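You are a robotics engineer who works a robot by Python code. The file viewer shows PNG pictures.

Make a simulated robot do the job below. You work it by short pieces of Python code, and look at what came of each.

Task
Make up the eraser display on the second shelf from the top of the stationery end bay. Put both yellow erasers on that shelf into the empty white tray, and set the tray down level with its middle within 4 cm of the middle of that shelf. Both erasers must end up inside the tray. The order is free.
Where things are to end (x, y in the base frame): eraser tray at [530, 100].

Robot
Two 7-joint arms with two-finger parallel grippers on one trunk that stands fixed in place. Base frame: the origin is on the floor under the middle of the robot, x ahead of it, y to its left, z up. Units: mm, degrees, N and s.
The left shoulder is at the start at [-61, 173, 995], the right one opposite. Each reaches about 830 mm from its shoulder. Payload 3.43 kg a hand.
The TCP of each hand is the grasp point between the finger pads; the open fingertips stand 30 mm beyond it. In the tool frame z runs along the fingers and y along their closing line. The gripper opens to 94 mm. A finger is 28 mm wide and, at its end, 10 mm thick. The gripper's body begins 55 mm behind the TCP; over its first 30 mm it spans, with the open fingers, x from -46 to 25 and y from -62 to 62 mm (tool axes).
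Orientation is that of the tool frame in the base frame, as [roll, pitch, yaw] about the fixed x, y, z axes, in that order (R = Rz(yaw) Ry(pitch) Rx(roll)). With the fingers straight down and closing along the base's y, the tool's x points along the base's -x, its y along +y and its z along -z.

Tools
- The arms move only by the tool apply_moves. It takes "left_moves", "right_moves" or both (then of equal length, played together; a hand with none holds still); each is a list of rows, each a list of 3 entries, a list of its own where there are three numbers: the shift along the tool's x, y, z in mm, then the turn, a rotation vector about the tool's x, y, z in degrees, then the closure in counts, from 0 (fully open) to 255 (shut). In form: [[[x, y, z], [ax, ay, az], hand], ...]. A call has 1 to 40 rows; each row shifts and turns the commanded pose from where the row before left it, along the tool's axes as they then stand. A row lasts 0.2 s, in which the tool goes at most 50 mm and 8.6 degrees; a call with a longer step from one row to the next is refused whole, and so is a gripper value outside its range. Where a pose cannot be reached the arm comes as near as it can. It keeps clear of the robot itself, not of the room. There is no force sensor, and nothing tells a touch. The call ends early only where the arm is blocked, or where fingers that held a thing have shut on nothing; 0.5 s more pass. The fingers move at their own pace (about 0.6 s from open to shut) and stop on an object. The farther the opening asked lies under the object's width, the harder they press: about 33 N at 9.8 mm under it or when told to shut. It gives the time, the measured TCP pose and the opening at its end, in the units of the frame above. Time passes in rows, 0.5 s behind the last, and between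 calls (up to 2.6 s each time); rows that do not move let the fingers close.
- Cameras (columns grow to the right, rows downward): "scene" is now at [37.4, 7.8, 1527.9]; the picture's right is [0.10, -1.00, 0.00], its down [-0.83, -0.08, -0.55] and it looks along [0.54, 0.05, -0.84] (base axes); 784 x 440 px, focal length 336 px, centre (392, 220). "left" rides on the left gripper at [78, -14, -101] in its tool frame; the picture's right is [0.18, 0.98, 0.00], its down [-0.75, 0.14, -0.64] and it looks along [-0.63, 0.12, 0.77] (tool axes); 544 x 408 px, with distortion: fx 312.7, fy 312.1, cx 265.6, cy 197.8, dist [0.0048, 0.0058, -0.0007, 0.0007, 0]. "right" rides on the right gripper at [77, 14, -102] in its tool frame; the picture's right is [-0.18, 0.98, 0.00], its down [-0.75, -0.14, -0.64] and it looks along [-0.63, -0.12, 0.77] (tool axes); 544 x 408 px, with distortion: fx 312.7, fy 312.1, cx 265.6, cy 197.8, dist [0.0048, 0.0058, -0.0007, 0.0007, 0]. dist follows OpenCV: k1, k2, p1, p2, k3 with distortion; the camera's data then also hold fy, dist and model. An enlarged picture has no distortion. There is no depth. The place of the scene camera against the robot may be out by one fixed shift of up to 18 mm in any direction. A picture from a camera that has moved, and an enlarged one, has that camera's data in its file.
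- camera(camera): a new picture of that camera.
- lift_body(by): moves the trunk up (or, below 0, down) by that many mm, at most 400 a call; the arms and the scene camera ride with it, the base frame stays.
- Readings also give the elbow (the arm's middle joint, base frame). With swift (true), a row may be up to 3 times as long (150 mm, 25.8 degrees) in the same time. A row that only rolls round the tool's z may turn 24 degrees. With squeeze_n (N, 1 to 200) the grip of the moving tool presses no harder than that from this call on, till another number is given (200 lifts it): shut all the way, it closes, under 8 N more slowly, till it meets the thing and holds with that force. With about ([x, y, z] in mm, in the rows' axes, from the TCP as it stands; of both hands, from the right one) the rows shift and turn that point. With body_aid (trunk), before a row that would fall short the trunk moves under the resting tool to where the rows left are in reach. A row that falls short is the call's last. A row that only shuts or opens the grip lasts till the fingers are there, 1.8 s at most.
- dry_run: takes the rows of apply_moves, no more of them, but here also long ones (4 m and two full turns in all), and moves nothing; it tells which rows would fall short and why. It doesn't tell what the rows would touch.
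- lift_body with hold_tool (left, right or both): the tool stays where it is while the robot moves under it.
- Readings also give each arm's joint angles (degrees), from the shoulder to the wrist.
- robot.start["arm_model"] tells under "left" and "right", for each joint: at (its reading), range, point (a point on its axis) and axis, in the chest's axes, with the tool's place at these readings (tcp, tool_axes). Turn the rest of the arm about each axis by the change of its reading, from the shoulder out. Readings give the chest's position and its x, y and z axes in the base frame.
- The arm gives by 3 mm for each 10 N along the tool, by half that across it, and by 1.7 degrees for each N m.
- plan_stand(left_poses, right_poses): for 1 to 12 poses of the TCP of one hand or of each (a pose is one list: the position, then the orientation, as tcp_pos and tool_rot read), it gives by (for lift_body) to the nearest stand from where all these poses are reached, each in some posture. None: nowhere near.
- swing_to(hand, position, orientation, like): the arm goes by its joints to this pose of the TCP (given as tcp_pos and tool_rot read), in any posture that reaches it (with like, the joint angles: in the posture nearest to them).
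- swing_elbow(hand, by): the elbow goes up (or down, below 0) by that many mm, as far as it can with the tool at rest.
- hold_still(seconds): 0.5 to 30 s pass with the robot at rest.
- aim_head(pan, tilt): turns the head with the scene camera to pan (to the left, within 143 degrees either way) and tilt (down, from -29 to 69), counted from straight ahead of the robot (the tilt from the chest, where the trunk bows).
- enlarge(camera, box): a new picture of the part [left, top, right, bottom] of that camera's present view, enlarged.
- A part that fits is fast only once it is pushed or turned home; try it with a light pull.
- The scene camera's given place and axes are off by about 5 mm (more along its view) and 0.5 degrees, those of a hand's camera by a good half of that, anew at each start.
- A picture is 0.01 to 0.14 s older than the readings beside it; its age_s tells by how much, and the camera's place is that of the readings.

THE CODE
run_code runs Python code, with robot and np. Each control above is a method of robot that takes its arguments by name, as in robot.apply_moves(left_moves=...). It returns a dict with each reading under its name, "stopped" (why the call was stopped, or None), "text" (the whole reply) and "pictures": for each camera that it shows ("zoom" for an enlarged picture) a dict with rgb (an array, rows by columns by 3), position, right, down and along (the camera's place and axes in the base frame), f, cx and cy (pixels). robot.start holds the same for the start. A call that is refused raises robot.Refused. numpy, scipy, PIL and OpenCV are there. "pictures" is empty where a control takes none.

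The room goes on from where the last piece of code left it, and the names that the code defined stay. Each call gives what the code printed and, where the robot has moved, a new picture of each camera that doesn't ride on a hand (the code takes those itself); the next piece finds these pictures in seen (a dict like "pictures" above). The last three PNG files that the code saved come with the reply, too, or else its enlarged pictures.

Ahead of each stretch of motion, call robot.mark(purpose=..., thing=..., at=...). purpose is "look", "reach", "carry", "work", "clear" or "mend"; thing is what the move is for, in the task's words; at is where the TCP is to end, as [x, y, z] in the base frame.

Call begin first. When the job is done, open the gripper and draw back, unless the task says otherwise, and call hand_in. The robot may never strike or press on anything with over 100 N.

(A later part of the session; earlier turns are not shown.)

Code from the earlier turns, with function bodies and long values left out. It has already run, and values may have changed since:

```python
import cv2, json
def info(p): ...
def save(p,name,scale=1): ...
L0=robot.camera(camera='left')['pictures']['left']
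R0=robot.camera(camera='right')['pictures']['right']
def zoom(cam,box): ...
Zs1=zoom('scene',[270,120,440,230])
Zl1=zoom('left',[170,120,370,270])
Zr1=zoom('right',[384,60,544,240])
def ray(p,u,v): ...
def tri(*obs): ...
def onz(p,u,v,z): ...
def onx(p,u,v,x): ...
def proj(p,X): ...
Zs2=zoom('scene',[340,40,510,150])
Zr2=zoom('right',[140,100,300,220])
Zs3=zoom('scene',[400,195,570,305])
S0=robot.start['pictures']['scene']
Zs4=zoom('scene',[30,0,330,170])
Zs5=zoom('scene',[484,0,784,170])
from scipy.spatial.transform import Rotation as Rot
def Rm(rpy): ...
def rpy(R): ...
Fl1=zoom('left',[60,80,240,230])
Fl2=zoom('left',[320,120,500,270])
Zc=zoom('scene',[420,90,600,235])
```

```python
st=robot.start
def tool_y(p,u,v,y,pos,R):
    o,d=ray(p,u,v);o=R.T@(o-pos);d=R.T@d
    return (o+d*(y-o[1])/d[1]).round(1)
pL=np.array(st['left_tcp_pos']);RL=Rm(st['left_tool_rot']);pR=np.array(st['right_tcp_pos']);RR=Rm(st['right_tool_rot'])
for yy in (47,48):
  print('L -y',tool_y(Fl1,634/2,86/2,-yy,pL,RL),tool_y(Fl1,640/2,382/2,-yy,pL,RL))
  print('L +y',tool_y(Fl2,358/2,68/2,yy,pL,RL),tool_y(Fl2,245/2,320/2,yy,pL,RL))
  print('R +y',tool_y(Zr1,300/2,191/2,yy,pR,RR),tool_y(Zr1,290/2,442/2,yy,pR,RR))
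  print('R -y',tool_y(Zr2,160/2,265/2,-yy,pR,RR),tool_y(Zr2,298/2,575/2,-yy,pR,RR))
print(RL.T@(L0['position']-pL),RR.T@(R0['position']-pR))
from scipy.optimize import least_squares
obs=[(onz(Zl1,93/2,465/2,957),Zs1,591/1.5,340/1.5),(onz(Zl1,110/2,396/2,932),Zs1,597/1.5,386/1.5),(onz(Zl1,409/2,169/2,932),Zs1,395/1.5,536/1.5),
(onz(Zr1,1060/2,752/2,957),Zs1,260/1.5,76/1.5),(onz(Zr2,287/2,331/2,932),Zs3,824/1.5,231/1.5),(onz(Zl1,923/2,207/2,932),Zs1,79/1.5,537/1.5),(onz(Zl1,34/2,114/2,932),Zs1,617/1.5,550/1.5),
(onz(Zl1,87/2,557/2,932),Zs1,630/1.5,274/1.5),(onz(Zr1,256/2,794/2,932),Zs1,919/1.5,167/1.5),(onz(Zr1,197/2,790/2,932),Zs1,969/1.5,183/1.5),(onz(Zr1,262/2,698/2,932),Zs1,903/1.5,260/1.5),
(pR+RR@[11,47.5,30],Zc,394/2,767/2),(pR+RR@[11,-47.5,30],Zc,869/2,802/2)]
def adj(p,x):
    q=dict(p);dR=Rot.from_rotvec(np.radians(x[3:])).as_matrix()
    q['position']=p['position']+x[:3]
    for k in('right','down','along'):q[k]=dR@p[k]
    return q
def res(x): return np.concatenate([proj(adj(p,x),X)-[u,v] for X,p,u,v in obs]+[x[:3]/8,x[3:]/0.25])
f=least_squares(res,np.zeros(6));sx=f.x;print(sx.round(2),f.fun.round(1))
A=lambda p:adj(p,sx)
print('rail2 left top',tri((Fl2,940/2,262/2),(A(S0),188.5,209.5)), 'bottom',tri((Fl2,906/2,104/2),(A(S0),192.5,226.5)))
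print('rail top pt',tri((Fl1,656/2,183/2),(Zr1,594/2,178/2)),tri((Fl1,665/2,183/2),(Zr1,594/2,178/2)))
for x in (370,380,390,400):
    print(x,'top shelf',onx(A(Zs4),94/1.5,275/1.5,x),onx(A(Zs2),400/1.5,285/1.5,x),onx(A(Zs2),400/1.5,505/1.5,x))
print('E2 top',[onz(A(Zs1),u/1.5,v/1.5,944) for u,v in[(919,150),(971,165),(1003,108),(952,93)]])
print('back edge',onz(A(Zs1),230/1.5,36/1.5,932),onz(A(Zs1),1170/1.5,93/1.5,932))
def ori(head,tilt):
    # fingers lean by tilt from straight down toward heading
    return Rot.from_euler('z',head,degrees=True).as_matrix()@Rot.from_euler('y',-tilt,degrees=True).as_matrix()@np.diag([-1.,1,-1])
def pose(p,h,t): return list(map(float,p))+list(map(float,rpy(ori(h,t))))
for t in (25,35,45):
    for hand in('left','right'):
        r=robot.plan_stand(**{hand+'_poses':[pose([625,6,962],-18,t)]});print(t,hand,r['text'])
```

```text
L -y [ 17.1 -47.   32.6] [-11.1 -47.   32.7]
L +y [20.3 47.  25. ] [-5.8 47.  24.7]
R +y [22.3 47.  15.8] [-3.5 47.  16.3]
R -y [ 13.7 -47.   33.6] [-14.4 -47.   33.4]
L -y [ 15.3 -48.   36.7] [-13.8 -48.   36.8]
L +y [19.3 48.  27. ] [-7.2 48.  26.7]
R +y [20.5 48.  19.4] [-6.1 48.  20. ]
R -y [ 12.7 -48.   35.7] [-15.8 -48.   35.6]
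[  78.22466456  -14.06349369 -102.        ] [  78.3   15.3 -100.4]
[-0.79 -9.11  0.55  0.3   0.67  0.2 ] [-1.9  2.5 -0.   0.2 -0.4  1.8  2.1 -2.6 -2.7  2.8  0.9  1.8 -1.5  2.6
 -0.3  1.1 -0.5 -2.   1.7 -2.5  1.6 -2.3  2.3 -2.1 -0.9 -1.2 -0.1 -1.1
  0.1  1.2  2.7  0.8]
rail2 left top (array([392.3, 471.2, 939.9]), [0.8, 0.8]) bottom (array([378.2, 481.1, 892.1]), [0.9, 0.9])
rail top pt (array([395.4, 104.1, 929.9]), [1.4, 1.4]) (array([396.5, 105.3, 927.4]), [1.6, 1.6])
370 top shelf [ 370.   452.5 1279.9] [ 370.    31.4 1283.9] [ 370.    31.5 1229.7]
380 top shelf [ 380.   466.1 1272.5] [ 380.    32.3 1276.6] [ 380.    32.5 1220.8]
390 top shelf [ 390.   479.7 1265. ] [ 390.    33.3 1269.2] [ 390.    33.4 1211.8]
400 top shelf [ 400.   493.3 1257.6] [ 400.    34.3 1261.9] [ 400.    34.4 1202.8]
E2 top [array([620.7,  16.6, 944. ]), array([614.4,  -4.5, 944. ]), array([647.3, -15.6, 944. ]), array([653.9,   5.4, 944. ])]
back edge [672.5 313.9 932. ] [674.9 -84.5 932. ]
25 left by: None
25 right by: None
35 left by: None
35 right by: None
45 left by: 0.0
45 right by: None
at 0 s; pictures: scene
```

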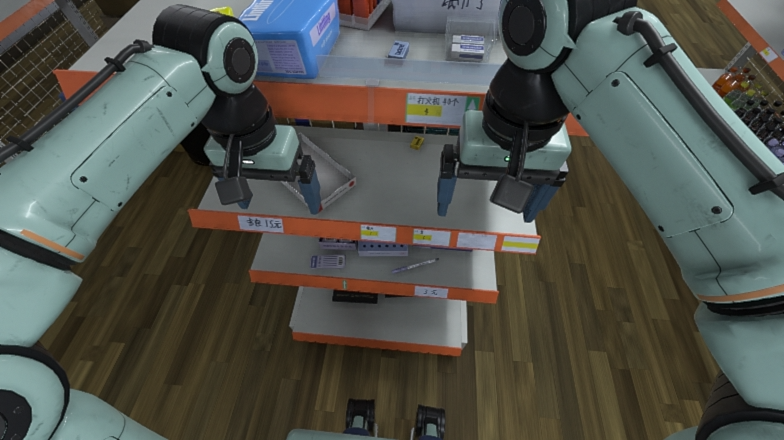

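```python
# bundle adjustment: camera mount errors in each camera's own axes
def adjc(p,x):
    q=dict(p);C=np.array([p['right'],p['down'],p['along']]).T
    q['position']=p['position']+C@x[:3]
    C2=C@Rot.from_rotvec(np.radians(x[3:])).as_matrix()
    q['right'],q['down'],q['along']=C2.T
    return q
OBS=[]  # (name,cam,pic,u,v,sigma_px)
def ob(name,cam,p,u,v,sc,sig=0.8): OBS.append((name,cam,p,u/sc,v/sc,sig))
for a in [('s_fc','l',Zl1,472,121,2),('s_fc','r',Zr1,967,174,2),('t_fc','l',Zl1,471,186,2),('t_fc','r',Zr1,1028,213,2),
 ('s_red','l',Zl1,409,169,2),('s_red','r',Zr1,907,228,2),('s_red','s',Zs1,395,536,1.5),('t_red','l',Zl1,403,233,2),('t_red','r',Zr1,961,270,2),
 ('t_rc','l',Zl1,91,465,2),('t_rc','s',Zs1,592,340,1.5),('s_rc','l',Zl1,110,396,2),('s_rc','s',Zs1,597,386,1.5),
 ('t_bc','r',Zr1,1060,755,2),('t_bc','s',Zs1,260,75,1.5),('t_lc','l',Zl1,980,690,2),
 ('s_d1','r',Zr2,287,331,2),('s_d1','s',Zs3,824,231,1.5),('s_d2','l',Zl1,923,207,2),('s_d2','s',Zs1,79,537,1.5),
 ('s_d3','l',Zl1,34,114,2),('s_d3','s',Zs1,617,550,1.5),('s_d3','r',Zr1,602,283,2),('s_d4','l',Zl1,87,557,2),('s_d4','s',Zs1,630,274,1.5),
 ('s_d5','r',Zr1,262,698,2),('s_d5','s',Zs1,903,260,1.5),('s_d6','l',Fl1,571,707,2),('s_d6','s',Zs1,732,314,1.5),
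 ('s_d7','r',Zr1,301,617,2),('s_d7','s',Zs1,866,328,1.5),('s_d8','r',Zr1,249,592,2),('s_d8','s',Zs1,908,359,1.5),
 ('f_r1','l',Fl2,940,262,2),('f_r1','s',S0,188.5,209.5,1),('f_15','l',Zl1,817,100,2),('f_15','s',Zs1,149,594,1.5),
 ('f_xp','l',Fl1,663,184,2),('f_xp','r',Zr1,594,178,2),('f_xp','s',Zs1,621,629,1.5),('f_xp2','l',Fl1,693,48,2),('f_xp2','r',Zr1,557,80,2),
 ('f_bi','l',Fl1,74,85,2),('f_bi','r',Zr1,180,248,2),('f_bi','s',Zs3,159,205,1.5),
 ('f_y1','r',Zr2,463,212,2),('f_y1','s',Zs3,699,277,1.5),('f_y2','r',Zr2,921,183,2),('f_y2','s',Zs3,430,226,1.5),
 ('e_2a','s',Zs1,919,150,1.5),('e_2b','s',Zs1,971,165,1.5),('e_2c','s',Zs1,1003,108,1.5),('e_2d','s',Zs1,952,93,1.5),
 ('e_1a','r',Zr2,537,618,2),('e_1b','r',Zr2,436,599,2),('e_1c','r',Zr2,411,709,2),('e_1d','r',Zr2,509,730,2)]: ob(*a)
TOOL=[('l',Fl1,634/2,86/2,pL,RL,'tip',1,-1),('l',Fl1,640/2,382/2,pL,RL,'tip',-1,-1),('l',Fl2,358/2,68/2,pL,RL,'tip',1,1),('l',Fl2,245/2,320/2,pL,RL,'tip',-1,1),
('r',Zr1,300/2,191/2,pR,RR,'tip',1,1),('r',Zr1,290/2,442/2,pR,RR,'tip',-1,1),('r',Zr2,160/2,265/2,pR,RR,'tip',1,-1),('r',Zr2,298/2,575/2,pR,RR,'tip',-1,-1),
('s',Zc,394/2,767/2,pR,RR,'tip',1,1),('s',Zc,869/2,802/2,pR,RR,'tip',1,-1),('s',Zs1,325/1.5,565/1.5,pL,RL,'tip',1,-1)]
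for i,(u,v) in enumerate([(177,497),(374,520),(801,568),(958,586)]): TOOL.append(('l',L0,u/2,v/2,pL,RL,'bolt',i,0))
for i,(u,v) in enumerate([(139,619),(297,601),(725,555),(926,536)]): TOOL.append(('r',R0,u/2,v/2,pR,RR,'bolt',i,0))
for i,(u,v) in enumerate([(1012,540),(901,532),(629,513),(519,506)]): TOOL.append(('s',Zc,u/2,v/2,pR,RR,'bolt',i,0))
for i,(u,v) in enumerate([(175,344),(88,339)]): TOOL.append(('s',Zs1,u/1.5,v/1.5,pL,RL,'bolt',i,0))
def BA(verbose=True):
    names=sorted({o[0] for o in OBS});idx={n:i for i,n in enumerate(names)}
    z0={'s':932,'t':957,'e':944,'f':925}
    P0=[]
    for n in names:
        o=[o for o in OBS if o[0]==n][0];P0.append(onz(o[2],o[3],o[4],z0[n[0]]))
    x0=np.concatenate([np.zeros(18),[932,25,12, 13.5,47.3,30, 25,-60,-40,-21,21,40],np.ravel(P0)])
    ci={'l':0,'r':6,'s':12}
    def res(x):
        g=x[18:30];P=x[30:].reshape(-1,3);r=[]
        for n,c,p,u,v,sg in OBS: r+=list((proj(adjc(p,x[ci[c]:ci[c]+6]),P[idx[n]])-[u,v])/sg)
        for c,p,u,v,pos,R,k,a,b in TOOL:
            t=[a*g[3],b*g[4],g[5]] if k=='tip' else [g[6],g[8+a],g[7]]
            X=pos+R@t;dd=np.linalg.norm(X-p['position'])
            r+=list((proj(adjc(p,x[ci[c]:ci[c]+6]),X)-[u,v])*dd/p['f']/0.6)
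        for n in names:
            if n[0] in'ste': r.append((P[idx[n],2]-g[0]-{'s':0,'t':g[1],'e':g[2]}[n[0]])/0.2)
        r+=list(x[:18]/np.array([2.5]*3+[.3]*3+[2.5]*3+[.3]*3+[9]*3+[.5]*3))
        r+=[(g[2]-12)/1,(g[3]-13.7)/0.5,(g[4]-47.3)/0.6,(g[5]-30)/0.7]
        return np.array(r)
    f=least_squares(res,x0);x=f.x
    sd=np.sqrt(np.diag(np.linalg.pinv(f.jac.T@f.jac)))
    CAL={c:x[i:i+6] for c,i in ci.items()};PT={n:x[30+3*i:33+3*i] for n,i in idx.items()}
    if verbose:
        print('rms',np.sqrt(np.mean(f.fun**2)).round(2),'max',np.abs(f.fun).max().round(1),np.abs(f.fun).argmax());print({c:v.round(2) for c,v in CAL.items()});print(x[18:30].round(1),sd[18:21].round(1))
        for n in names:
            if n[0] in'tef':print(n,PT[n].round(1))
    return CAL,PT,x[18:30]
CAL,PT,G=BA()
A=lambda p:adjc(p,CAL['s'])
for x in (370,380,390):
    print(x,'top shelf',onx(A(Zs4),94/1.5,275/1.5,x),onx(A(Zs2),400/1.5,285/1.5,x),onx(A(Zs2),400/1.5,505/1.5,x))
```

```text
rms 0.33 max 1.4 189
{'l': array([-1.91,  3.43,  2.64,  0.12, -0.11, -0.15]), 'r': array([-2.01,  0.88,  1.71, -0.21, -0.06, -0.25]), 's': array([ 7.41,  7.63,  0.46,  0.02, -0.08,  0.05])}
[930.1  24.7  12.   13.8  47.9  29.9  24.8 -64.3 -39.1 -21.3  21.9  39.7] [1.7 0.6 1. ]
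e_1a [ 480.6 -201.7  942.1]
e_1b [ 471.6 -221.8  942.1]
e_1c [ 501.1 -237.2  942.1]
e_1d [ 511.3 -217.1  942.1]
e_2a [627.1  13.7 942.1]
e_2b [620.7  -7.6 942.1]
e_2c [654.2 -18.9 942.1]
e_2d [661.    2.3 942.1]
f_15 [399.5 271.2 925.5]
f_bi [400.3  -9.2 926.3]
f_r1 [394.1 466.1 941.3]
f_xp [400.3 102.5 925.9]
f_xp2 [383.8 102.  895.8]
f_y1 [ 398.6 -197.9  909.8]
f_y2 [ 403.4 -103.2  921.3]
t_bc [631.4 281.6 954.7]
t_fc [415.9 200.  954.7]
t_lc [541.4 354.2 954.7]
t_rc [505.9 126.6 954.7]
t_red [429.7 188.2 954.7]
370 top shelf [ 370.   451.6 1277.2] [ 370.    30.6 1281.6] [ 370.    30.5 1227.7]
380 top shelf [ 380.   465.  1269.9] [ 380.    31.5 1274.4] [ 380.    31.4 1219. ]
390 top shelf [ 390.   478.4 1262.7] [ 390.    32.4 1267.3] [ 390.    32.3 1210.2]
at 0 s; pictures: none, as the robot has not moved
```

```python
AM=st['arm_model']
def fk(hand,q,rd):
    m=AM[hand];R=np.eye(3);t=np.zeros(3);pts=[];axs=[]
    for i in range(7):
        p=np.array(m['point'][i]);a=np.array(m['axis'][i]);a/=np.linalg.norm(a)
        pts.append(R@p+t);axs.append(R@a)
        Ri=Rot.from_rotvec(a*np.radians(q[i]-m['at'][i])).as_matrix()
        t=t+R@(p-Ri@p);R=R@Ri
    C=np.array(rd['chest axes']).T;c=np.array(rd['chest position'])
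    return [c+C@p for p in pts],[C@a for a in axs],c+C@(R@m['tcp']+t),C@R@np.array(m['tool_axes']).T
pts,axs,tp,tR=fk('left',st['left_joint angles'],st);print(np.round(pts),tp.round(1))
def d_axis(p,u,v,P,a):
    o,d=ray(p,u,v);n=np.cross(d,a);M=np.array([d,-a]).T;s=np.linalg.lstsq(M,P-o,rcond=None)[0]
    return round(abs((o-P)@n)/np.linalg.norm(n),1),round(s[1]),(o+d*s[0]-(P+a*s[1])).round()
for n,u,v in[('clip',420,153),('cable',385,180),('clip2',297,228),('cable',150,410),('under',660,470),('under',560,590),('top',300,325),('whous',565,17),('whous',490,85)]:
    print(n,d_axis(A(Zs4),u/1.5,v/1.5,pts[5],axs[4]))
for n,u,v in[('wh',700,38),('wh',780,378),('wh',880,180)]: print(n,d_axis(A(Zs4),u/1.5,v/1.5,pts[5],axs[5]))
# hand camera body: outline rays against the camera's place
for u,v in[(660,665),(845,750),(928,590),(745,512)]:
    print('cam',d_axis(A(Zc),u/2,v/2,R0['position'],R0['along']))
def rows_from(p0,R0_,seq):
    rows=[];p=np.array(p0,float);R=R0_
    for q,Q,g in seq:
        q=np.array(q,float)
        rows.append([list(map(float,R.T@(q-p))),list(map(float,Rot.from_matrix(R.T@Q).as_rotvec(degrees=True))),int(round(g))]);p,R=q,Q
    return rows
r=robot.dry_run(left_moves=rows_from(pL,RL,[([400,120,1020],ori(-12,35),0),([570,20,985],ori(-18.6,47),100),([629,1,962],ori(-18.6,47),100)]))
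print(r['text'],r.keys())
```

```text
[[ -83.  120.  848.]
 [ -61.  174.  995.]
 [ -45.  206. 1084.]
 [  25.  270. 1293.]
 [ 116.  254. 1334.]
 [ 308.  192. 1352.]
 [ 308.  192. 1282.]] [ 308.1  192.3 1146.9]
clip (np.float64(37.2), 41, array([ 3., 18., 32.]))
cable (np.float64(37.4), 50, array([ 3., 18., 33.]))
clip2 (np.float64(40.0), 69, array([ 3., 19., 35.]))
cable (np.float64(33.6), 113, array([ 3., 16., 29.]))
under (np.float64(30.2), 59, array([ -4., -19., -23.]))
under (np.float64(31.7), 95, array([ -4., -20., -24.]))
top (np.float64(29.1), 83, array([ 2., 15., 25.]))
whous (np.float64(39.2), -6, array([ 3., 19., 34.]))
whous (np.float64(38.4), 19, array([ 3., 18., 34.]))
wh (np.float64(32.8), 0, array([17., -5., 28.]))
wh (np.float64(33.6), -30, array([-24.,   8., -23.]))
wh (np.float64(13.9), -49, array([ 8., -3., 11.]))
cam (np.float64(7.6), 104, array([-5.,  2., -5.]))
cam (np.float64(8.9), -77, array([-6.,  3., -6.]))
cam (np.float64(7.3), -92, array([6., 0., 5.]))
cam (np.float64(17.5), -8, array([13.,  5., 10.]))
every row is in reach dict_keys(['stopped', 'text', 'every row is in reach', 'pictures'])
at 0 s; pictures: scene
```

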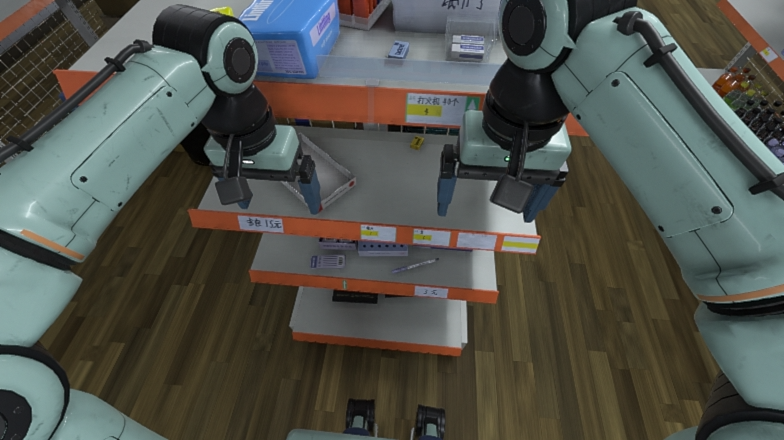

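```python
from scipy.interpolate import PchipInterpolator, CubicSpline
def gcount(gap): return float(np.clip((94-gap)/94*255,0,255))
def path(wps,step=34,ang=6.0,ease=True):
    # wps: rows of x,y,z,heading,tilt,grip
    W=np.array(wps,float);d=np.diff(W,axis=0)
    cost=lambda d:np.maximum(np.linalg.norm(d[:,:3],axis=1)/step,np.linalg.norm(d[:,3:5],axis=1)/ang)
    s=np.r_[0,np.cumsum(np.maximum(cost(d),1e-3))]
    f=PchipInterpolator(s,W);ss=np.linspace(0,s[-1],1000);F=f(ss);c=np.r_[0,np.cumsum(cost(np.diff(F,axis=0)))]
    tot=c[-1]
    n=1
    while True:
        i=np.arange(n);w=np.minimum(1,np.minimum(i+1,n-i)/2.6) if ease else np.ones(n)
        if w.sum()>=tot:break
        n+=1
    return f(np.interp(np.cumsum(w)/w.sum()*tot,c,ss))
def ik(hand,q,rd,p,R):
    q=np.array(q,float)
    for _ in range(30):
        pts,axs,tp,tR=fk(hand,q,rd)
        e=np.r_[(p-tp)/300,Rot.from_matrix(R@tR.T).as_rotvec()]
        if np.linalg.norm(e)<1e-4:break
        J=np.array([np.r_[np.cross(a,tp-P)/300,a] for P,a in zip(pts,axs)]).T
        q+=np.degrees(J.T@np.linalg.solve(J@J.T+1e-4*np.eye(6),e))*0.7
    return q
def dbox(P,lo,hi):
    P=np.atleast_2d(P);d=np.maximum(np.array(lo)-P,P-np.array(hi));return np.where((d>0).any(1),np.linalg.norm(np.maximum(d,0),axis=1),d.max(1))
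TOP=([374,-270,1215],[700,480,1400]);SH=([384,-262,890],[690,466,930]);LIP=([390,-262,890],[402,466,942])
def handpts(hand,p,R,gap):
    g=gap/2;cy=-14 if hand=='left' else 14
    fing=[[x,y,z] for x in(-14,14) for y in(-g-11,-g,g,g+11) for z in range(-50,31,8)]
    body=[[x,y,z] for x in(-46,-10,25) for y in(-62,-30,0,30,62) for z in(-55,-85,-110)]
    return p+np.array(fing)@R.T,p+np.array(body)@R.T,p+R@[82,cy,-106]
def trayd(P,c):
    u=np.array([0.629,0.777,0]);v=np.array([0.777,-0.629,0]);Q=np.atleast_2d(P)-[c[0],c[1],0]
    return dbox(np.c_[Q@u,Q@v,Q[:,2]],[-100,-58,930],[100,58,955])
def sim(hand,P,rd,tc=(523.6,240.6),q=None,every=1):
    q=rd[hand+'_joint angles'] if q is None else q
    for i,w in enumerate(P):
        R=ori(w[3],w[4]);q=ik(hand,q,rd,w[:3],R);pts,axs,tp,tR=fk(hand,q,rd)
        fa=np.array([pts[5]+(pts[4]-pts[5])*t for t in np.linspace(0,1.4,15)]);wr=np.array([pts[5]+(tp-pts[5])*t for t in np.linspace(0,.45,6)])
        fi,bo,ca=handpts(hand,w[:3],R,94*(1-w[5]/255))
        if i%every==0 or i==len(P)-1: print(i,w.round().astype(int),'q',q.round().astype(int),'elb',pts[3].round().astype(int),'top: arm %d wr %d body %d'%(dbox(fa,*TOP).min()-42,dbox(wr,*TOP).min()-38,dbox(np.r_[bo,fi],*TOP).min()),'| shelf f %d cam %d'%(min(dbox(fi,*SH).min(),dbox(fi,*LIP).min()),min(dbox(ca,*SH).min(),dbox(ca,*LIP).min())-20),'| tray f %d cam %d'%(trayd(np.r_[fi,bo],tc).min(),trayd(ca,tc).min()-20))
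    return q
hd=lambda h:np.array([np.cos(np.radians(h)),np.sin(np.radians(h)),0])
def grasp_tcp(c,h,t,zs,clr=2):
    tr=np.radians(t);fw=30*np.sin(tr)-13.8*np.cos(tr);dn=30*np.cos(tr)+13.8*np.sin(tr)
    return np.array([c[0],c[1],zs+clr+dn])-fw*hd(h)
g2=grasp_tcp([640.7,-2.6],-18.6,47,930);print(g2)
pre=g2-55*hd(-18.6)+[0,0,20]
G50=gcount(50)
P1=path([[*pL,0,0,0],[365,140,1045,-8,24,50],[470,62,995,-16,44,105],[*pre,-18.6,47,G50]])
q=sim('left',P1,st)
P2=path([P1[-1],[*g2,-18.6,47,G50]]);q=sim('left',P2,st,q=q)
pl=grasp_tcp([527,245],-25,47,932,3)
P3=path([[*g2,-18.6,47,195],[*(g2+[-12,10,20]),-18.6,47,195],[570,110,1000,-21,47,195],[*(pl+[3,-15,33]),-25,47,195],[*pl,-25,47,195]]);q=sim('left',P3,st,q=q)
```

```text
[628.82537767   1.39625193 962.55263188]
0 [ 311  189 1136   -1    2    4] q [-18   0   4  86 -22  91  18] elb [  19  272 1293] top: arm 28 wr 29 body 19 | shelf f 175 cam 319 | tray f 178 cam 322
1 [ 318  181 1115   -2    6   12] q [-18  -1   4  92 -24  82  19] elb [  11  275 1295] top: arm 36 wr 30 body 20 | shelf f 154 cam 296 | tray f 156 cam 301
2 [ 330  170 1091   -4   12   23] q [-18  -2   4  99 -26  72  20] elb [   6  276 1295] top: arm 44 wr 30 body 19 | shelf f 127 cam 266 | tray f 126 cam 273
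3 [ 344  158 1068   -6   17   35] q [-18  -2   4 104 -29  61  21] elb [   7  276 1295] top: arm 48 wr 34 body 30 | shelf f 103 cam 235 | tray f 99 cam 246
4 [ 361  143 1049   -8   23   47] q [-18  -1   4 108 -32  51  24] elb [  14  274 1294] top: arm 49 wr 37 body 47 | shelf f 77 cam 206 | tray f 75 cam 220
5 [ 380  127 1033  -10   28   61] q [-18   1   4 111 -37  42  27] elb [  25  270 1293] top: arm 47 wr 41 body 63 | shelf f 57 cam 176 | tray f 58 cam 196
6 [ 402  109 1020  -12   34   75] q [-18   4   3 112 -44  34  32] elb [  41  264 1289] top: arm 45 wr 45 body 78 | shelf f 44 cam 146 | tray f 48 cam 173
7 [ 427   90 1008  -14   39   89] q [-19   8   2 112 -53  26  40] elb [  61  255 1284] top: arm 44 wr 48 body 92 | shelf f 40 cam 114 | tray f 42 cam 152
8 [453  72 999 -15  43 100] q [-21  13   0 110 -61  21  46] elb [  83  243 1277] top: arm 43 wr 47 body 103 | shelf f 37 cam 85 | tray f 37 cam 136
9 [481  56 993 -16  45 107] q [-21  18   0 105 -63  19  48] elb [ 107  231 1267] top: arm 37 wr 44 body 111 | shelf f 31 cam 59 | tray f 37 cam 125
10 [510  43 988 -17  46 113] q [-20  23   1  98 -61  18  45] elb [ 131  220 1253] top: arm 30 wr 46 body 117 | shelf f 26 cam 42 | tray f 51 cam 113
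11 [541  31 984 -18  47 117] q [-17  29   4  90 -58  19  40] elb [ 154  211 1235] top: arm 21 wr 51 body 121 | shelf f 23 cam 35 | tray f 52 cam 100
12 [565  23 983 -18  47 119] q [-15  33   7  83 -56  22  35] elb [ 173  205 1218] top: arm 16 wr 54 body 123 | shelf f 22 cam 41 | tray f 59 cam 90
13 [577  19 983 -19  47 119] q [-14  35   9  79 -54  23  32] elb [ 182  202 1208] top: arm 14 wr 54 body 123 | shelf f 21 cam 44 | tray f 66 cam 86
0 [585  16 979 -19  47 119] q [-14  37  10  77 -54  24  31] elb [ 189  199 1200] top: arm 15 wr 57 body 127 | shelf f 18 cam 41 | tray f 70 cam 82
1 [603  10 973 -19  47 119] q [-13  41  11  71 -52  26  28] elb [ 202  192 1184] top: arm 19 wr 64 body 133 | shelf f 11 cam 34 | tray f 77 cam 77
2 [620   4 966 -19  47 119] q [-12  46  13  64 -51  28  25] elb [ 215  184 1165] top: arm 26 wr 71 body 140 | shelf f 5 cam 28 | tray f 85 cam 76
3 [629   1 963 -19  47 119] q [-12  48  14  60 -51  29  23] elb [ 221  179 1154] top: arm 30 wr 74 body 143 | shelf f 1 cam 24 | tray f 88 cam 77
0 [623   5 973 -19  47 195] q [-12  46  14  62 -50  29  23] elb [ 216  184 1163] top: arm 23 wr 63 body 132 | shelf f 12 cam 35 | tray f 92 cam 77
1 [610  21 987 -19  47 195] q [-11  41  14  68 -50  28  23] elb [ 203  199 1181] top: arm 12 wr 50 body 119 | shelf f 26 cam 49 | tray f 88 cam 71
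2 [595  50 995 -19  47 195] q [ -7  36  16  74 -49  26  21] elb [ 188  223 1197] top: arm 6 wr 42 body 111 | shelf f 33 cam 56 | tray f 72 cam 60
3 [582  80 999 -20  47 195] q [ -1  32  19  79 -46  25  16] elb [ 173  247 1207] top: arm 5 wr 38 body 107 | shelf f 37 cam 60 | tray f 64 cam 51
4 [ 569  111 1000  -21   47  195] q [  6  29  23  83 -42  23  10] elb [ 159  270 1213] top: arm 7 wr 37 body 106 | shelf f 39 cam 59 | tray f 55 cam 43
5 [ 556  142 1000  -22   47  195] q [ 14  26  29  87 -38  22   2] elb [ 143  291 1218] top: arm 11 wr 37 body 106 | shelf f 39 cam 54 | tray f 34 cam 37
6 [ 543  172 1000  -23   47  195] q [ 23  24  35  89 -32  22  -6] elb [ 128  312 1220] top: arm 16 wr 37 body 106 | shelf f 39 cam 51 | tray f 15 cam 37
7 [530 203 999 -24  47 195] q [ 34  23  43  91 -27  23 -16] elb [ 112  331 1220] top: arm 21 wr 37 body 106 | shelf f 38 cam 49 | tray f 13 cam 48
8 [519 234 999 -25  47 195] q [ 43  23  50  92 -22  24 -24] elb [  98  348 1217] top: arm 26 wr 38 body 107 | shelf f 37 cam 48 | tray f 12 cam 67
9 [516 247 978 -25  47 195] q [ 46  24  50  93 -21  22 -27] elb [  99  358 1209] top: arm 44 wr 59 body 128 | shelf f 17 cam 28 | tray f -7 cam 65
10 [516 250 966 -25  47 195] q [ 47  25  50  94 -22  21 -28] elb [ 101  362 1204] top: arm 55 wr 71 body 140 | shelf f 4 cam 15 | tray f -10 cam 63
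at 0 s; pictures: none, as the robot has not moved
```

```python
for z in (420,360,320,280,240,200,160):
    low=pose([200,300,z],0,0)
    a=robot.plan_stand(left_poses=[low])['text'];b=robot.plan_stand(left_poses=[low,pose(g2+[4,0,0],-18.6,47)])['text'];c=robot.plan_stand(left_poses=[low,pose(g2+[24,0,0],-18.6,47)])['text']
    print(z,a,'|',b,'|',c)
for dx in (15,30,40,50,60): print(dx,robot.plan_stand(left_poses=[pose(g2+[dx,0,0],-18.6,47)])['text'])
```

```text
420 by: 0.0 | by: 0.0 | by: None
360 by: -100.0 | by: 0.0 | by: None
320 by: -100.0 | by: 0.0 | by: None
280 by: -200.0 | by: 0.0 | by: None
240 by: -200.0 | by: None | by: None
200 by: -200.0 | by: None | by: None
160 by: -200.0 | by: None | by: None
15 by: 0.0
30 by: None
40 by: None
50 by: None
60 by: None
at 0 s; pictures: scene
```

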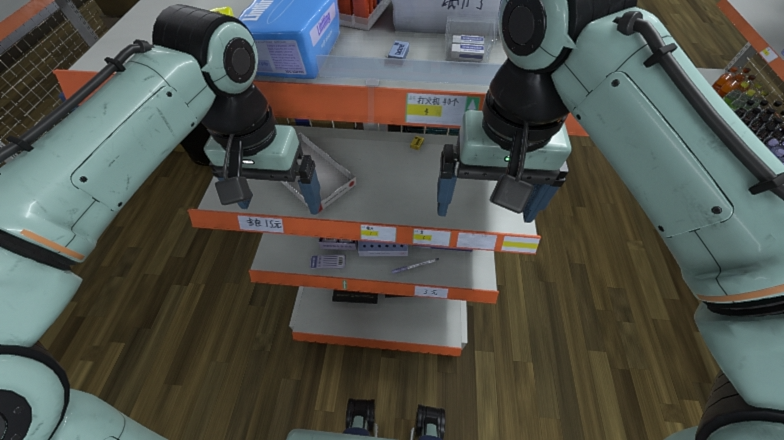

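```python
T=50
g2=grasp_tcp([640.7,-2.6],-18.6,T,930);print(g2)
pre=g2-55*hd(-18.6)+[0,0,15]
P1=path([[*pL,0,0,0],[362,140,1045,-8,25,50],[465,62,990,-16,46,105],[*pre,-18.6,T,G50]])
q=sim('left',P1,st)
CMD={'left':[*pL,0,0,0],'right':[*pR,0,0,0]};CR={'left':RL,'right':RR}
def mkrows(hand,P): return rows_from(CMD[hand][:3],CR[hand],[(w[:3],ori(w[3],w[4]),w[5]) for w in P])
print(robot.dry_run(left_moves=mkrows('left',P1))['text'])
def go(hand,P,**kw):
    global last
    r=robot.apply_moves(**{hand+'_moves':mkrows(hand,P)},**kw);last=r
    CMD[hand]=list(P[-1]);CR[hand]=ori(P[-1][3],P[-1][4])
    print(r['stopped'],'\n',r['text'])
    print('err',(np.array(r[hand+'_tcp_pos'])-P[-1][:3]).round(1),Rot.from_matrix(Rm(r[hand+'_tool_rot'])@CR[hand].T).as_rotvec(degrees=True).round(2))
    return r
```

```text
[627.3261686    1.90079152 961.85504161]
0 [ 311  189 1136   -1    2    4] q [-18   0   4  86 -22  91  18] elb [  19  272 1294] top: arm 29 wr 29 body 20 | shelf f 176 cam 319 | tray f 179 cam 322
1 [ 317  182 1116   -2    7   12] q [-18  -2   4  92 -24  82  19] elb [   9  275 1295] top: arm 38 wr 32 body 21 | shelf f 155 cam 297 | tray f 157 cam 302
2 [ 328  171 1092   -4   12   23] q [-18  -3   4  99 -26  71  20] elb [   3  277 1296] top: arm 47 wr 33 body 21 | shelf f 129 cam 268 | tray f 128 cam 275
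3 [ 342  158 1069   -6   18   34] q [-18  -3   4 105 -29  61  22] elb [   3  277 1296] top: arm 53 wr 37 body 31 | shelf f 105 cam 238 | tray f 101 cam 249
4 [ 358  144 1050   -8   24   47] q [-18  -2   4 110 -33  51  24] elb [   8  275 1295] top: arm 55 wr 42 body 47 | shelf f 79 cam 208 | tray f 78 cam 223
5 [ 376  128 1033   -9   29   60] q [-18   0   4 113 -38  41  28] elb [  19  272 1294] top: arm 54 wr 48 body 63 | shelf f 57 cam 179 | tray f 59 cam 199
6 [ 397  110 1018  -11   35   74] q [-18   3   4 115 -46  32  35] elb [  35  266 1291] top: arm 54 wr 54 body 80 | shelf f 43 cam 148 | tray f 49 cam 175
7 [ 421   91 1005  -13   40   88] q [-19   7   2 115 -58  24  45] elb [  56  257 1286] top: arm 55 wr 58 body 96 | shelf f 35 cam 115 | tray f 43 cam 153
8 [447  72 995 -15  44 100] q [-21  12  -1 113 -70  19  56] elb [  79  245 1278] top: arm 56 wr 60 body 109 | shelf f 33 cam 82 | tray f 39 cam 136
9 [476  56 988 -16  47 107] q [-22  18  -2 108 -76  16  61] elb [ 104  231 1268] top: arm 51 wr 57 body 118 | shelf f 26 cam 54 | tray f 37 cam 124
10 [507  43 982 -17  48 113] q [-21  23  -2 102 -76  15  60] elb [ 127  218 1255] top: arm 42 wr 59 body 125 | shelf f 22 cam 31 | tray f 48 cam 111
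11 [538  31 979 -18  49 117] q [-19  28   1  94 -72  15  54] elb [ 151  209 1238] top: arm 33 wr 65 body 129 | shelf f 18 cam 23 | tray f 44 cam 98
12 [563  23 977 -18  50 119] q [-16  32   5  87 -67  17  47] elb [ 170  206 1221] top: arm 26 wr 67 body 131 | shelf f 17 cam 29 | tray f 51 cam 88
13 [575  19 977 -19  50 119] q [-14  35   8  83 -65  18  43] elb [ 179  205 1211] top: arm 24 wr 68 body 132 | shelf f 16 cam 32 | tray f 59 cam 82
every row is in reach
at 0 s; pictures: scene
```

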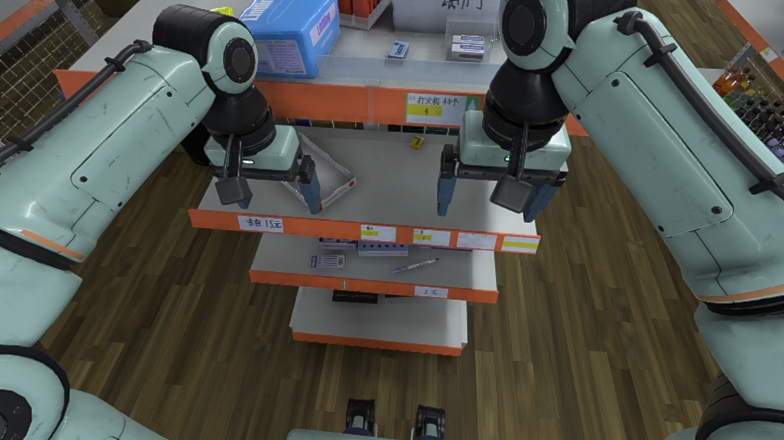

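```python
pre=g2-105*hd(-18.6)+[0,0,22]
P1=path([[*pL,0,0,0],[360,140,1045,-8,24,50],[450,68,995,-16,41,100],[*pre,-18.6,47,G50]])
q=sim('left',P1,st,every=2)
robot.mark(purpose='reach',thing='yellow eraser (far one)',at=[float(v) for v in g2])
r=go('left',P1)
L1=robot.camera(camera='left')['pictures']['left'];save(L1,'a.png',2)
uv=proj(adjc(L1,CAL['l']),[640,-2,936]);print(uv)
Zl2=zoom('left',[int(uv[0]-50),int(uv[1]-38),int(uv[0]+50),int(uv[1]+37)]);save(Zl2,'b.png',2)
```

```text
0 [ 310  189 1136   -1    2    4] q [-18   0   4  86 -22  91  18] elb [  19  272 1294] top: arm 28 wr 29 body 20 | shelf f 176 cam 320 | tray f 180 cam 323
2 [ 326  172 1094   -3   11   22] q [-18  -3   4  99 -26  73  20] elb [   4  277 1295] top: arm 46 wr 33 body 21 | shelf f 131 cam 271 | tray f 131 cam 278
4 [ 353  146 1052   -7   22   45] q [-18  -2   4 109 -32  53  24] elb [   8  276 1295] top: arm 54 wr 41 body 45 | shelf f 83 cam 214 | tray f 81 cam 228
6 [ 392  111 1020  -12   32   72] q [-18   3   4 113 -42  36  31] elb [  35  266 1291] top: arm 48 wr 48 body 77 | shelf f 45 cam 156 | tray f 52 cam 182
8 [438  75 998 -15  40  96] q [-20  12   2 111 -55  24  41] elb [  76  247 1279] top: arm 43 wr 47 body 102 | shelf f 36 cam 98 | tray f 43 cam 145
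10 [494  47 987 -18  45 113] q [-21  21   0 102 -62  18  45] elb [ 119  224 1260] top: arm 36 wr 47 body 118 | shelf f 25 cam 47 | tray f 45 cam 118
12 [528  35 984 -19  47 119] q [-19  26   1  94 -60  17  42] elb [ 144  214 1243] top: arm 27 wr 53 body 122 | shelf f 23 cam 34 | tray f 51 cam 103
None 
 clock: 3.3
left_tcp_pos: [528.6, 34.3, 982.9]
left_tool_rot: [-179.8, 47.1, 161.3]
left_finger_gap: 51.1
left_joint angles: [-18.8, 26.3, 1.1, 94.6, -60.5, 16.6, 42.4]
left_elbow: [146.1, 211.8, 1242.7]
right_tcp_pos: [283.2, -91.7, 1205.1]
right_tool_rot: [180.0, 0.0, 180.0]
right_finger_gap: 93.7
right_joint angles: [-36.2, 7.8, 4.9, 71.4, -22.3, 106.4, 34.2]
right_elbow: [50.0, -235.4, 1294.6]
left joints allow a turn about the tool's z of: [220.0, -240.0]
trunk travel left (down, up): [-272.0, 63.0]
chest position: [-90.7, 0.6, 999.2]
chest axes: [[0.9888, 0.0, -0.1494], [0.0, 1.0, 0.0], [0.1494, 0.0, 0.9888]]
head pan, tilt: [5.5, 57.0]
err [ 0.8 -1.1 -1. ] [-0.16 -0.05 -0.25]
[260.24330936 137.54779357]
at 3 s; pictures: scene, a.png, b.png
```

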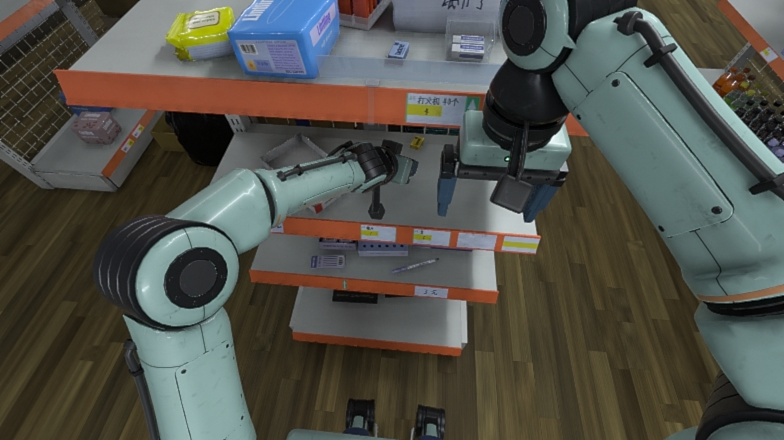

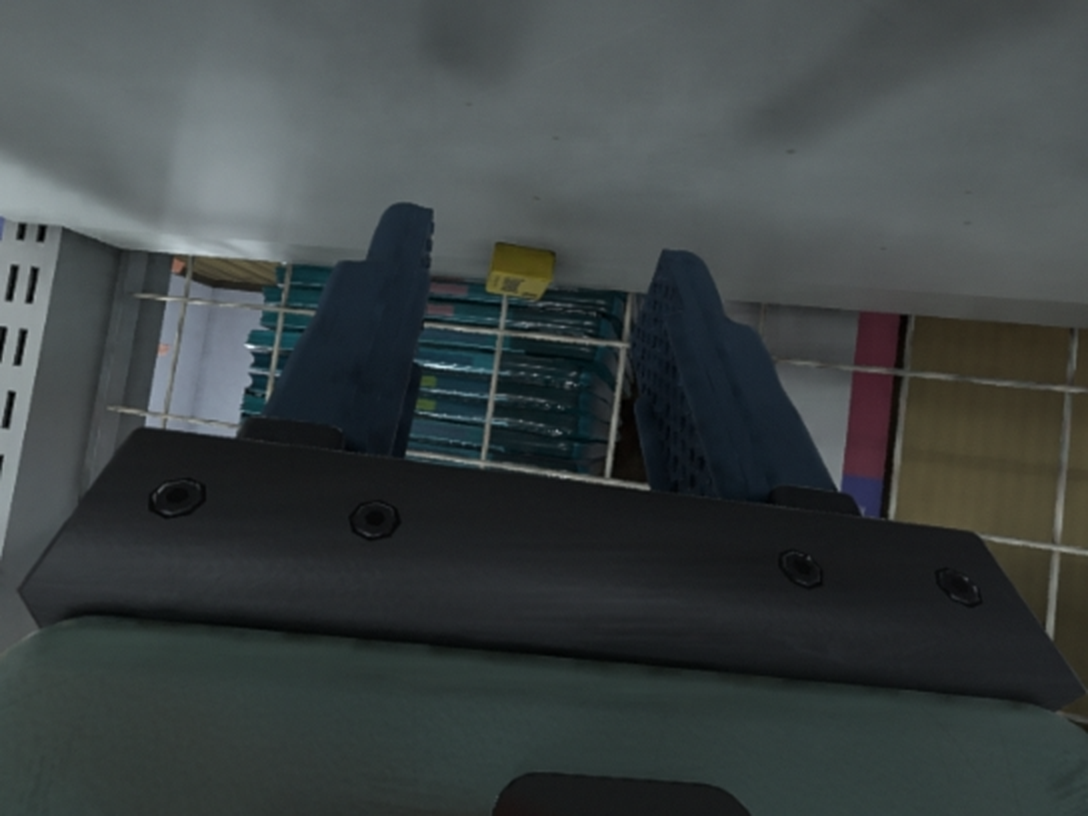

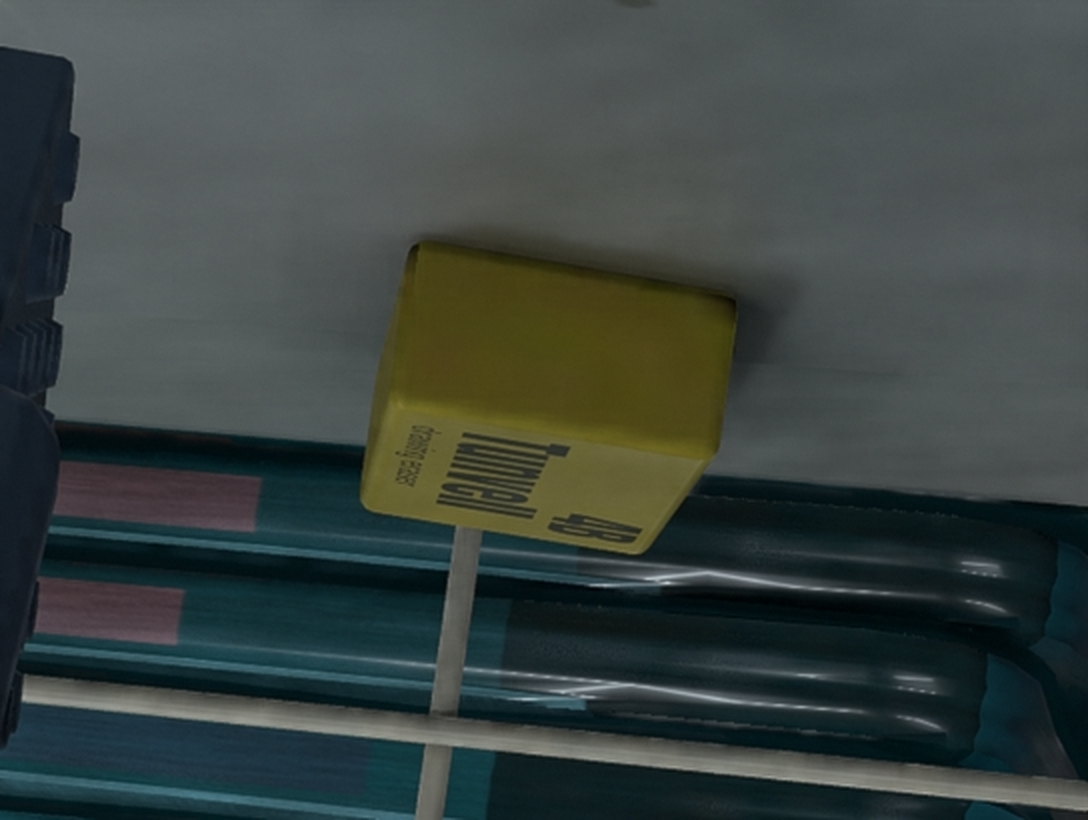

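```python
for a in [('e_2a','l',Zl2,720,455,2,3),('e_2b','l',Zl2,386,403,2,3),('e_2c','l',Zl2,359,511,2,3),('e_2d','l',Zl2,642,557,2,3),
('s_e2a','l',Zl2,740,296,2,3),('s_e2b','l',Zl2,410,238,2,3),('s_e2a','s',Zs1,919,167,1.5),('s_e2b','s',Zs1,969,183,1.5),
('s_d5','l',L1,536,198,2),('s_d7','l',L1,555,138,2),('s_d8','l',L1,468,104,2),('s_d6','l',L1,790,151,2)]: ob(*a)
CAL,PT,G=BA()
E2=np.mean([PT['e_2'+k] for k in'abcd'],0);d=PT['e_2c']+PT['e_2d']-PT['e_2a']-PT['e_2b'];print(E2,np.degrees(np.arctan2(d[1],d[0])))
print('back edge',onz(A(Zs1),1170/1.5,93/1.5,G[0]))
Zs6=zoom('scene',[220,100,460,235]);save(Zs6,'a.png',2)
```

```text
rms 0.34 max 1.5 215
{'l': array([-1.69,  3.7 ,  3.07,  0.27, -0.18, -0.1 ]), 'r': array([-1.66,  1.04,  2.01, -0.09, -0.19, -0.25]), 's': array([ 6.57,  6.59,  0.55, -0.12,  0.02,  0.1 ])}
[928.6  24.7  11.7  13.8  47.8  30.1  24.5 -64.1 -39.  -21.2  22.1  39.8] [0.5 0.6 0.4]
e_1a [ 480.8 -202.7  940.4]
e_1b [ 471.7 -222.9  940.4]
e_1c [ 501.3 -238.3  940.4]
e_1d [ 511.5 -218.2  940.4]
e_2a [627.5  13.3 940.4]
e_2b [621.   -8.3 940.4]
e_2c [654.3 -19.7 940.4]
e_2d [661.1   1.5 940.4]
f_15 [400.1 271.4 923.5]
f_bi [399.9  -9.6 925.5]
f_r1 [393.7 464.8 941.7]
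f_xp [400.2 102.2 924.8]
f_xp2 [383.6 101.6 894.6]
f_y1 [ 398.3 -198.7  908.5]
f_y2 [ 403.1 -103.8  920.2]
t_bc [631.4 280.8 953.3]
t_fc [416.2 199.9 953.3]
t_lc [541.8 354.  953.3]
t_rc [506.1 126.1 953.3]
t_red [429.9 188.  953.3]
[640.96612305  -3.31142302 940.37873847] -19.067901557412895
back edge [682.2 -89.4 928.6]
at 3 s; pictures: a.png
```

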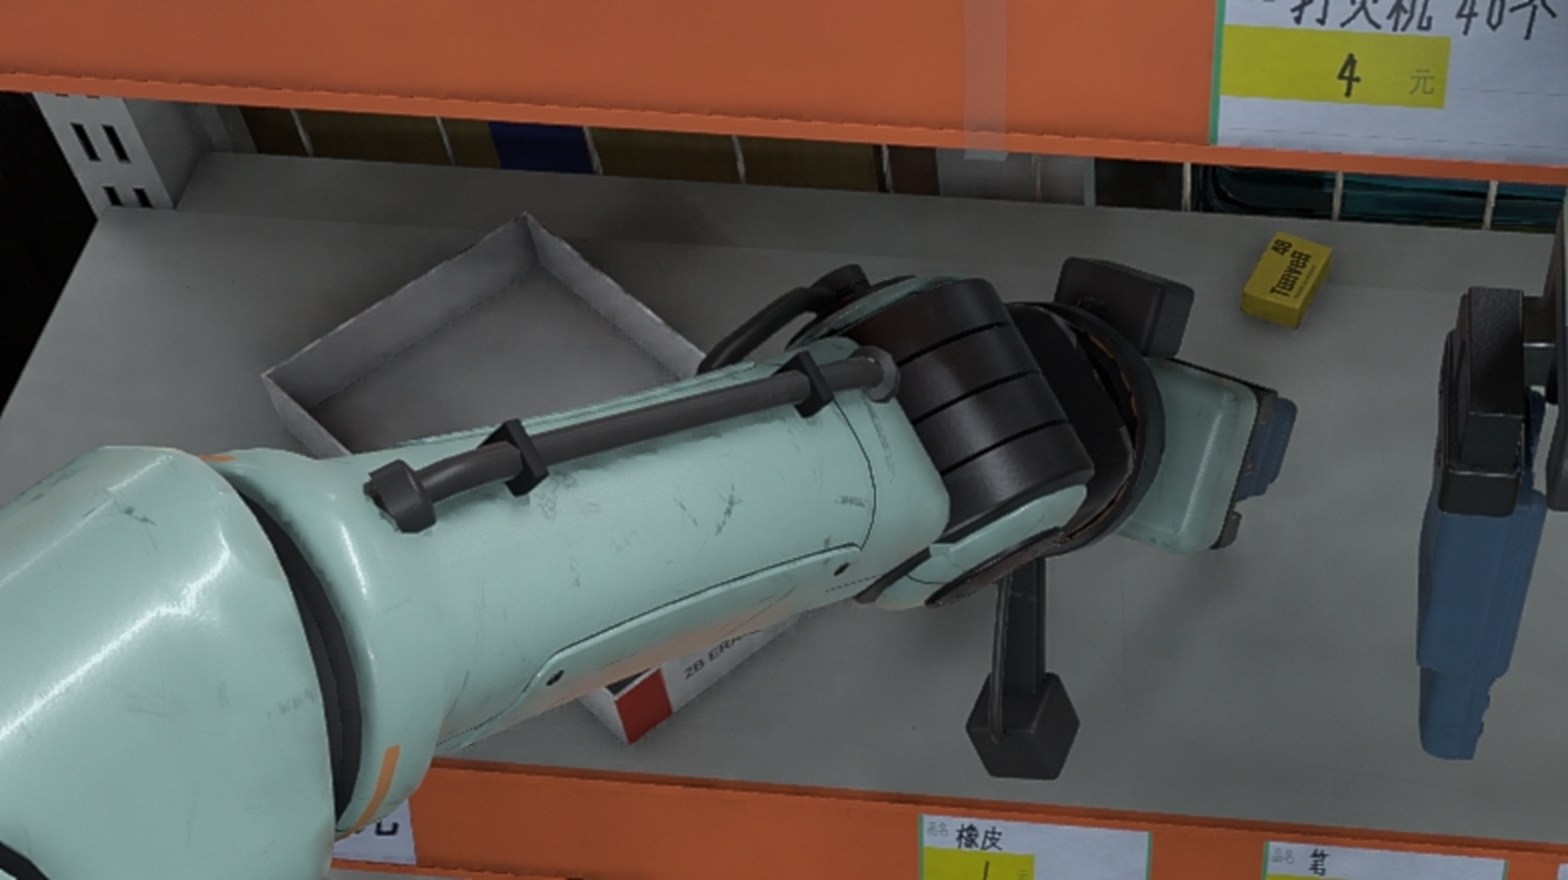

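```python
ZS=928.8
g2=grasp_tcp(E2,-19,T,ZS,2.8)+[-0.5,0.6,0]
P2=path([CMD['left'],[*(g2-40*hd(-19)+[0,0,11]),-19,49.5,G50],[*g2,-19,T,G50]],step=28)
q=sim('left',P2,last)
robot.mark(purpose='reach',thing='yellow eraser (far one)',at=[float(v) for v in g2])
r=go('left',P2)
Zl3=zoom('left',[170,50,370,200]);save(Zl3,'b.png',2)
Al=lambda p:adjc(p,CAL['l']);Ar=lambda p:adjc(p,CAL['r'])
print({k:(2*proj(Al(Zl3),PT[k])).round() for k in('e_2a','e_2b','e_2c','e_2d','s_e2a','s_e2b')})
```

```text
0 [537  32 983 -19  47 119] q [-18  28   2  92 -60  17  41] elb [ 150  211 1238] top: arm 25 wr 55 body 124 | shelf f 22 cam 31 | tray f 49 cam 99
1 [555  26 980 -19  48 119] q [-17  31   3  88 -59  17  40] elb [ 163  206 1227] top: arm 24 wr 61 body 127 | shelf f 19 cam 31 | tray f 50 cam 91
2 [578  19 975 -19  49 119] q [-16  35   5  82 -58  18  37] elb [ 181  199 1210] top: arm 22 wr 68 body 133 | shelf f 14 cam 32 | tray f 60 cam 80
3 [601  11 969 -19  50 119] q [-14  40   8  74 -56  20  33] elb [ 198  192 1189] top: arm 24 wr 74 body 139 | shelf f 9 cam 25 | tray f 70 cam 74
4 [618   5 964 -19  50 119] q [-13  44  10  68 -55  22  29] elb [ 211  186 1171] top: arm 29 wr 80 body 144 | shelf f 4 cam 19 | tray f 77 cam 74
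5 [627   2 961 -19  50 119] q [-13  46  11  65 -54  23  27] elb [ 217  182 1162] top: arm 32 wr 83 body 147 | shelf f 1 cam 16 | tray f 81 cam 75
None 
 clock: 5.2
left_tcp_pos: [626.4, 1.4, 963.4]
left_tool_rot: [179.9, 49.9, 160.7]
left_finger_gap: 51.1
left_joint angles: [-12.7, 46.3, 11.3, 64.5, -52.7, 23.3, 26.2]
left_elbow: [217.7, 181.9, 1161.2]
right_tcp_pos: [283.2, -91.8, 1205.1]
right_tool_rot: [180.0, 0.0, 180.0]
right_finger_gap: 93.7
right_joint angles: [-36.2, 7.8, 4.9, 71.4, -22.3, 106.4, 34.2]
right_elbow: [50.0, -235.4, 1294.6]
left joints allow a turn about the tool's z of: [210.0, -220.0]
trunk travel left (down, up): [-272.0, 63.0]
chest position: [-90.7, 0.6, 999.2]
chest axes: [[0.9888, 0.0, -0.1494], [0.0, 1.0, 0.0], [0.1494, 0.0, 0.9888]]
head pan, tilt: [5.5, 57.0]
err [-0.7 -0.5  1.9] [ 0.09  0.07 -0.22]
{'e_2a': array([744., 399.]), 'e_2b': array([436., 349.]), 'e_2c': array([414., 449.]), 'e_2d': array([650., 488.]), 's_e2a': array([762., 250.]), 's_e2b': array([462., 195.])}
at 5 s; pictures: scene, b.png
```

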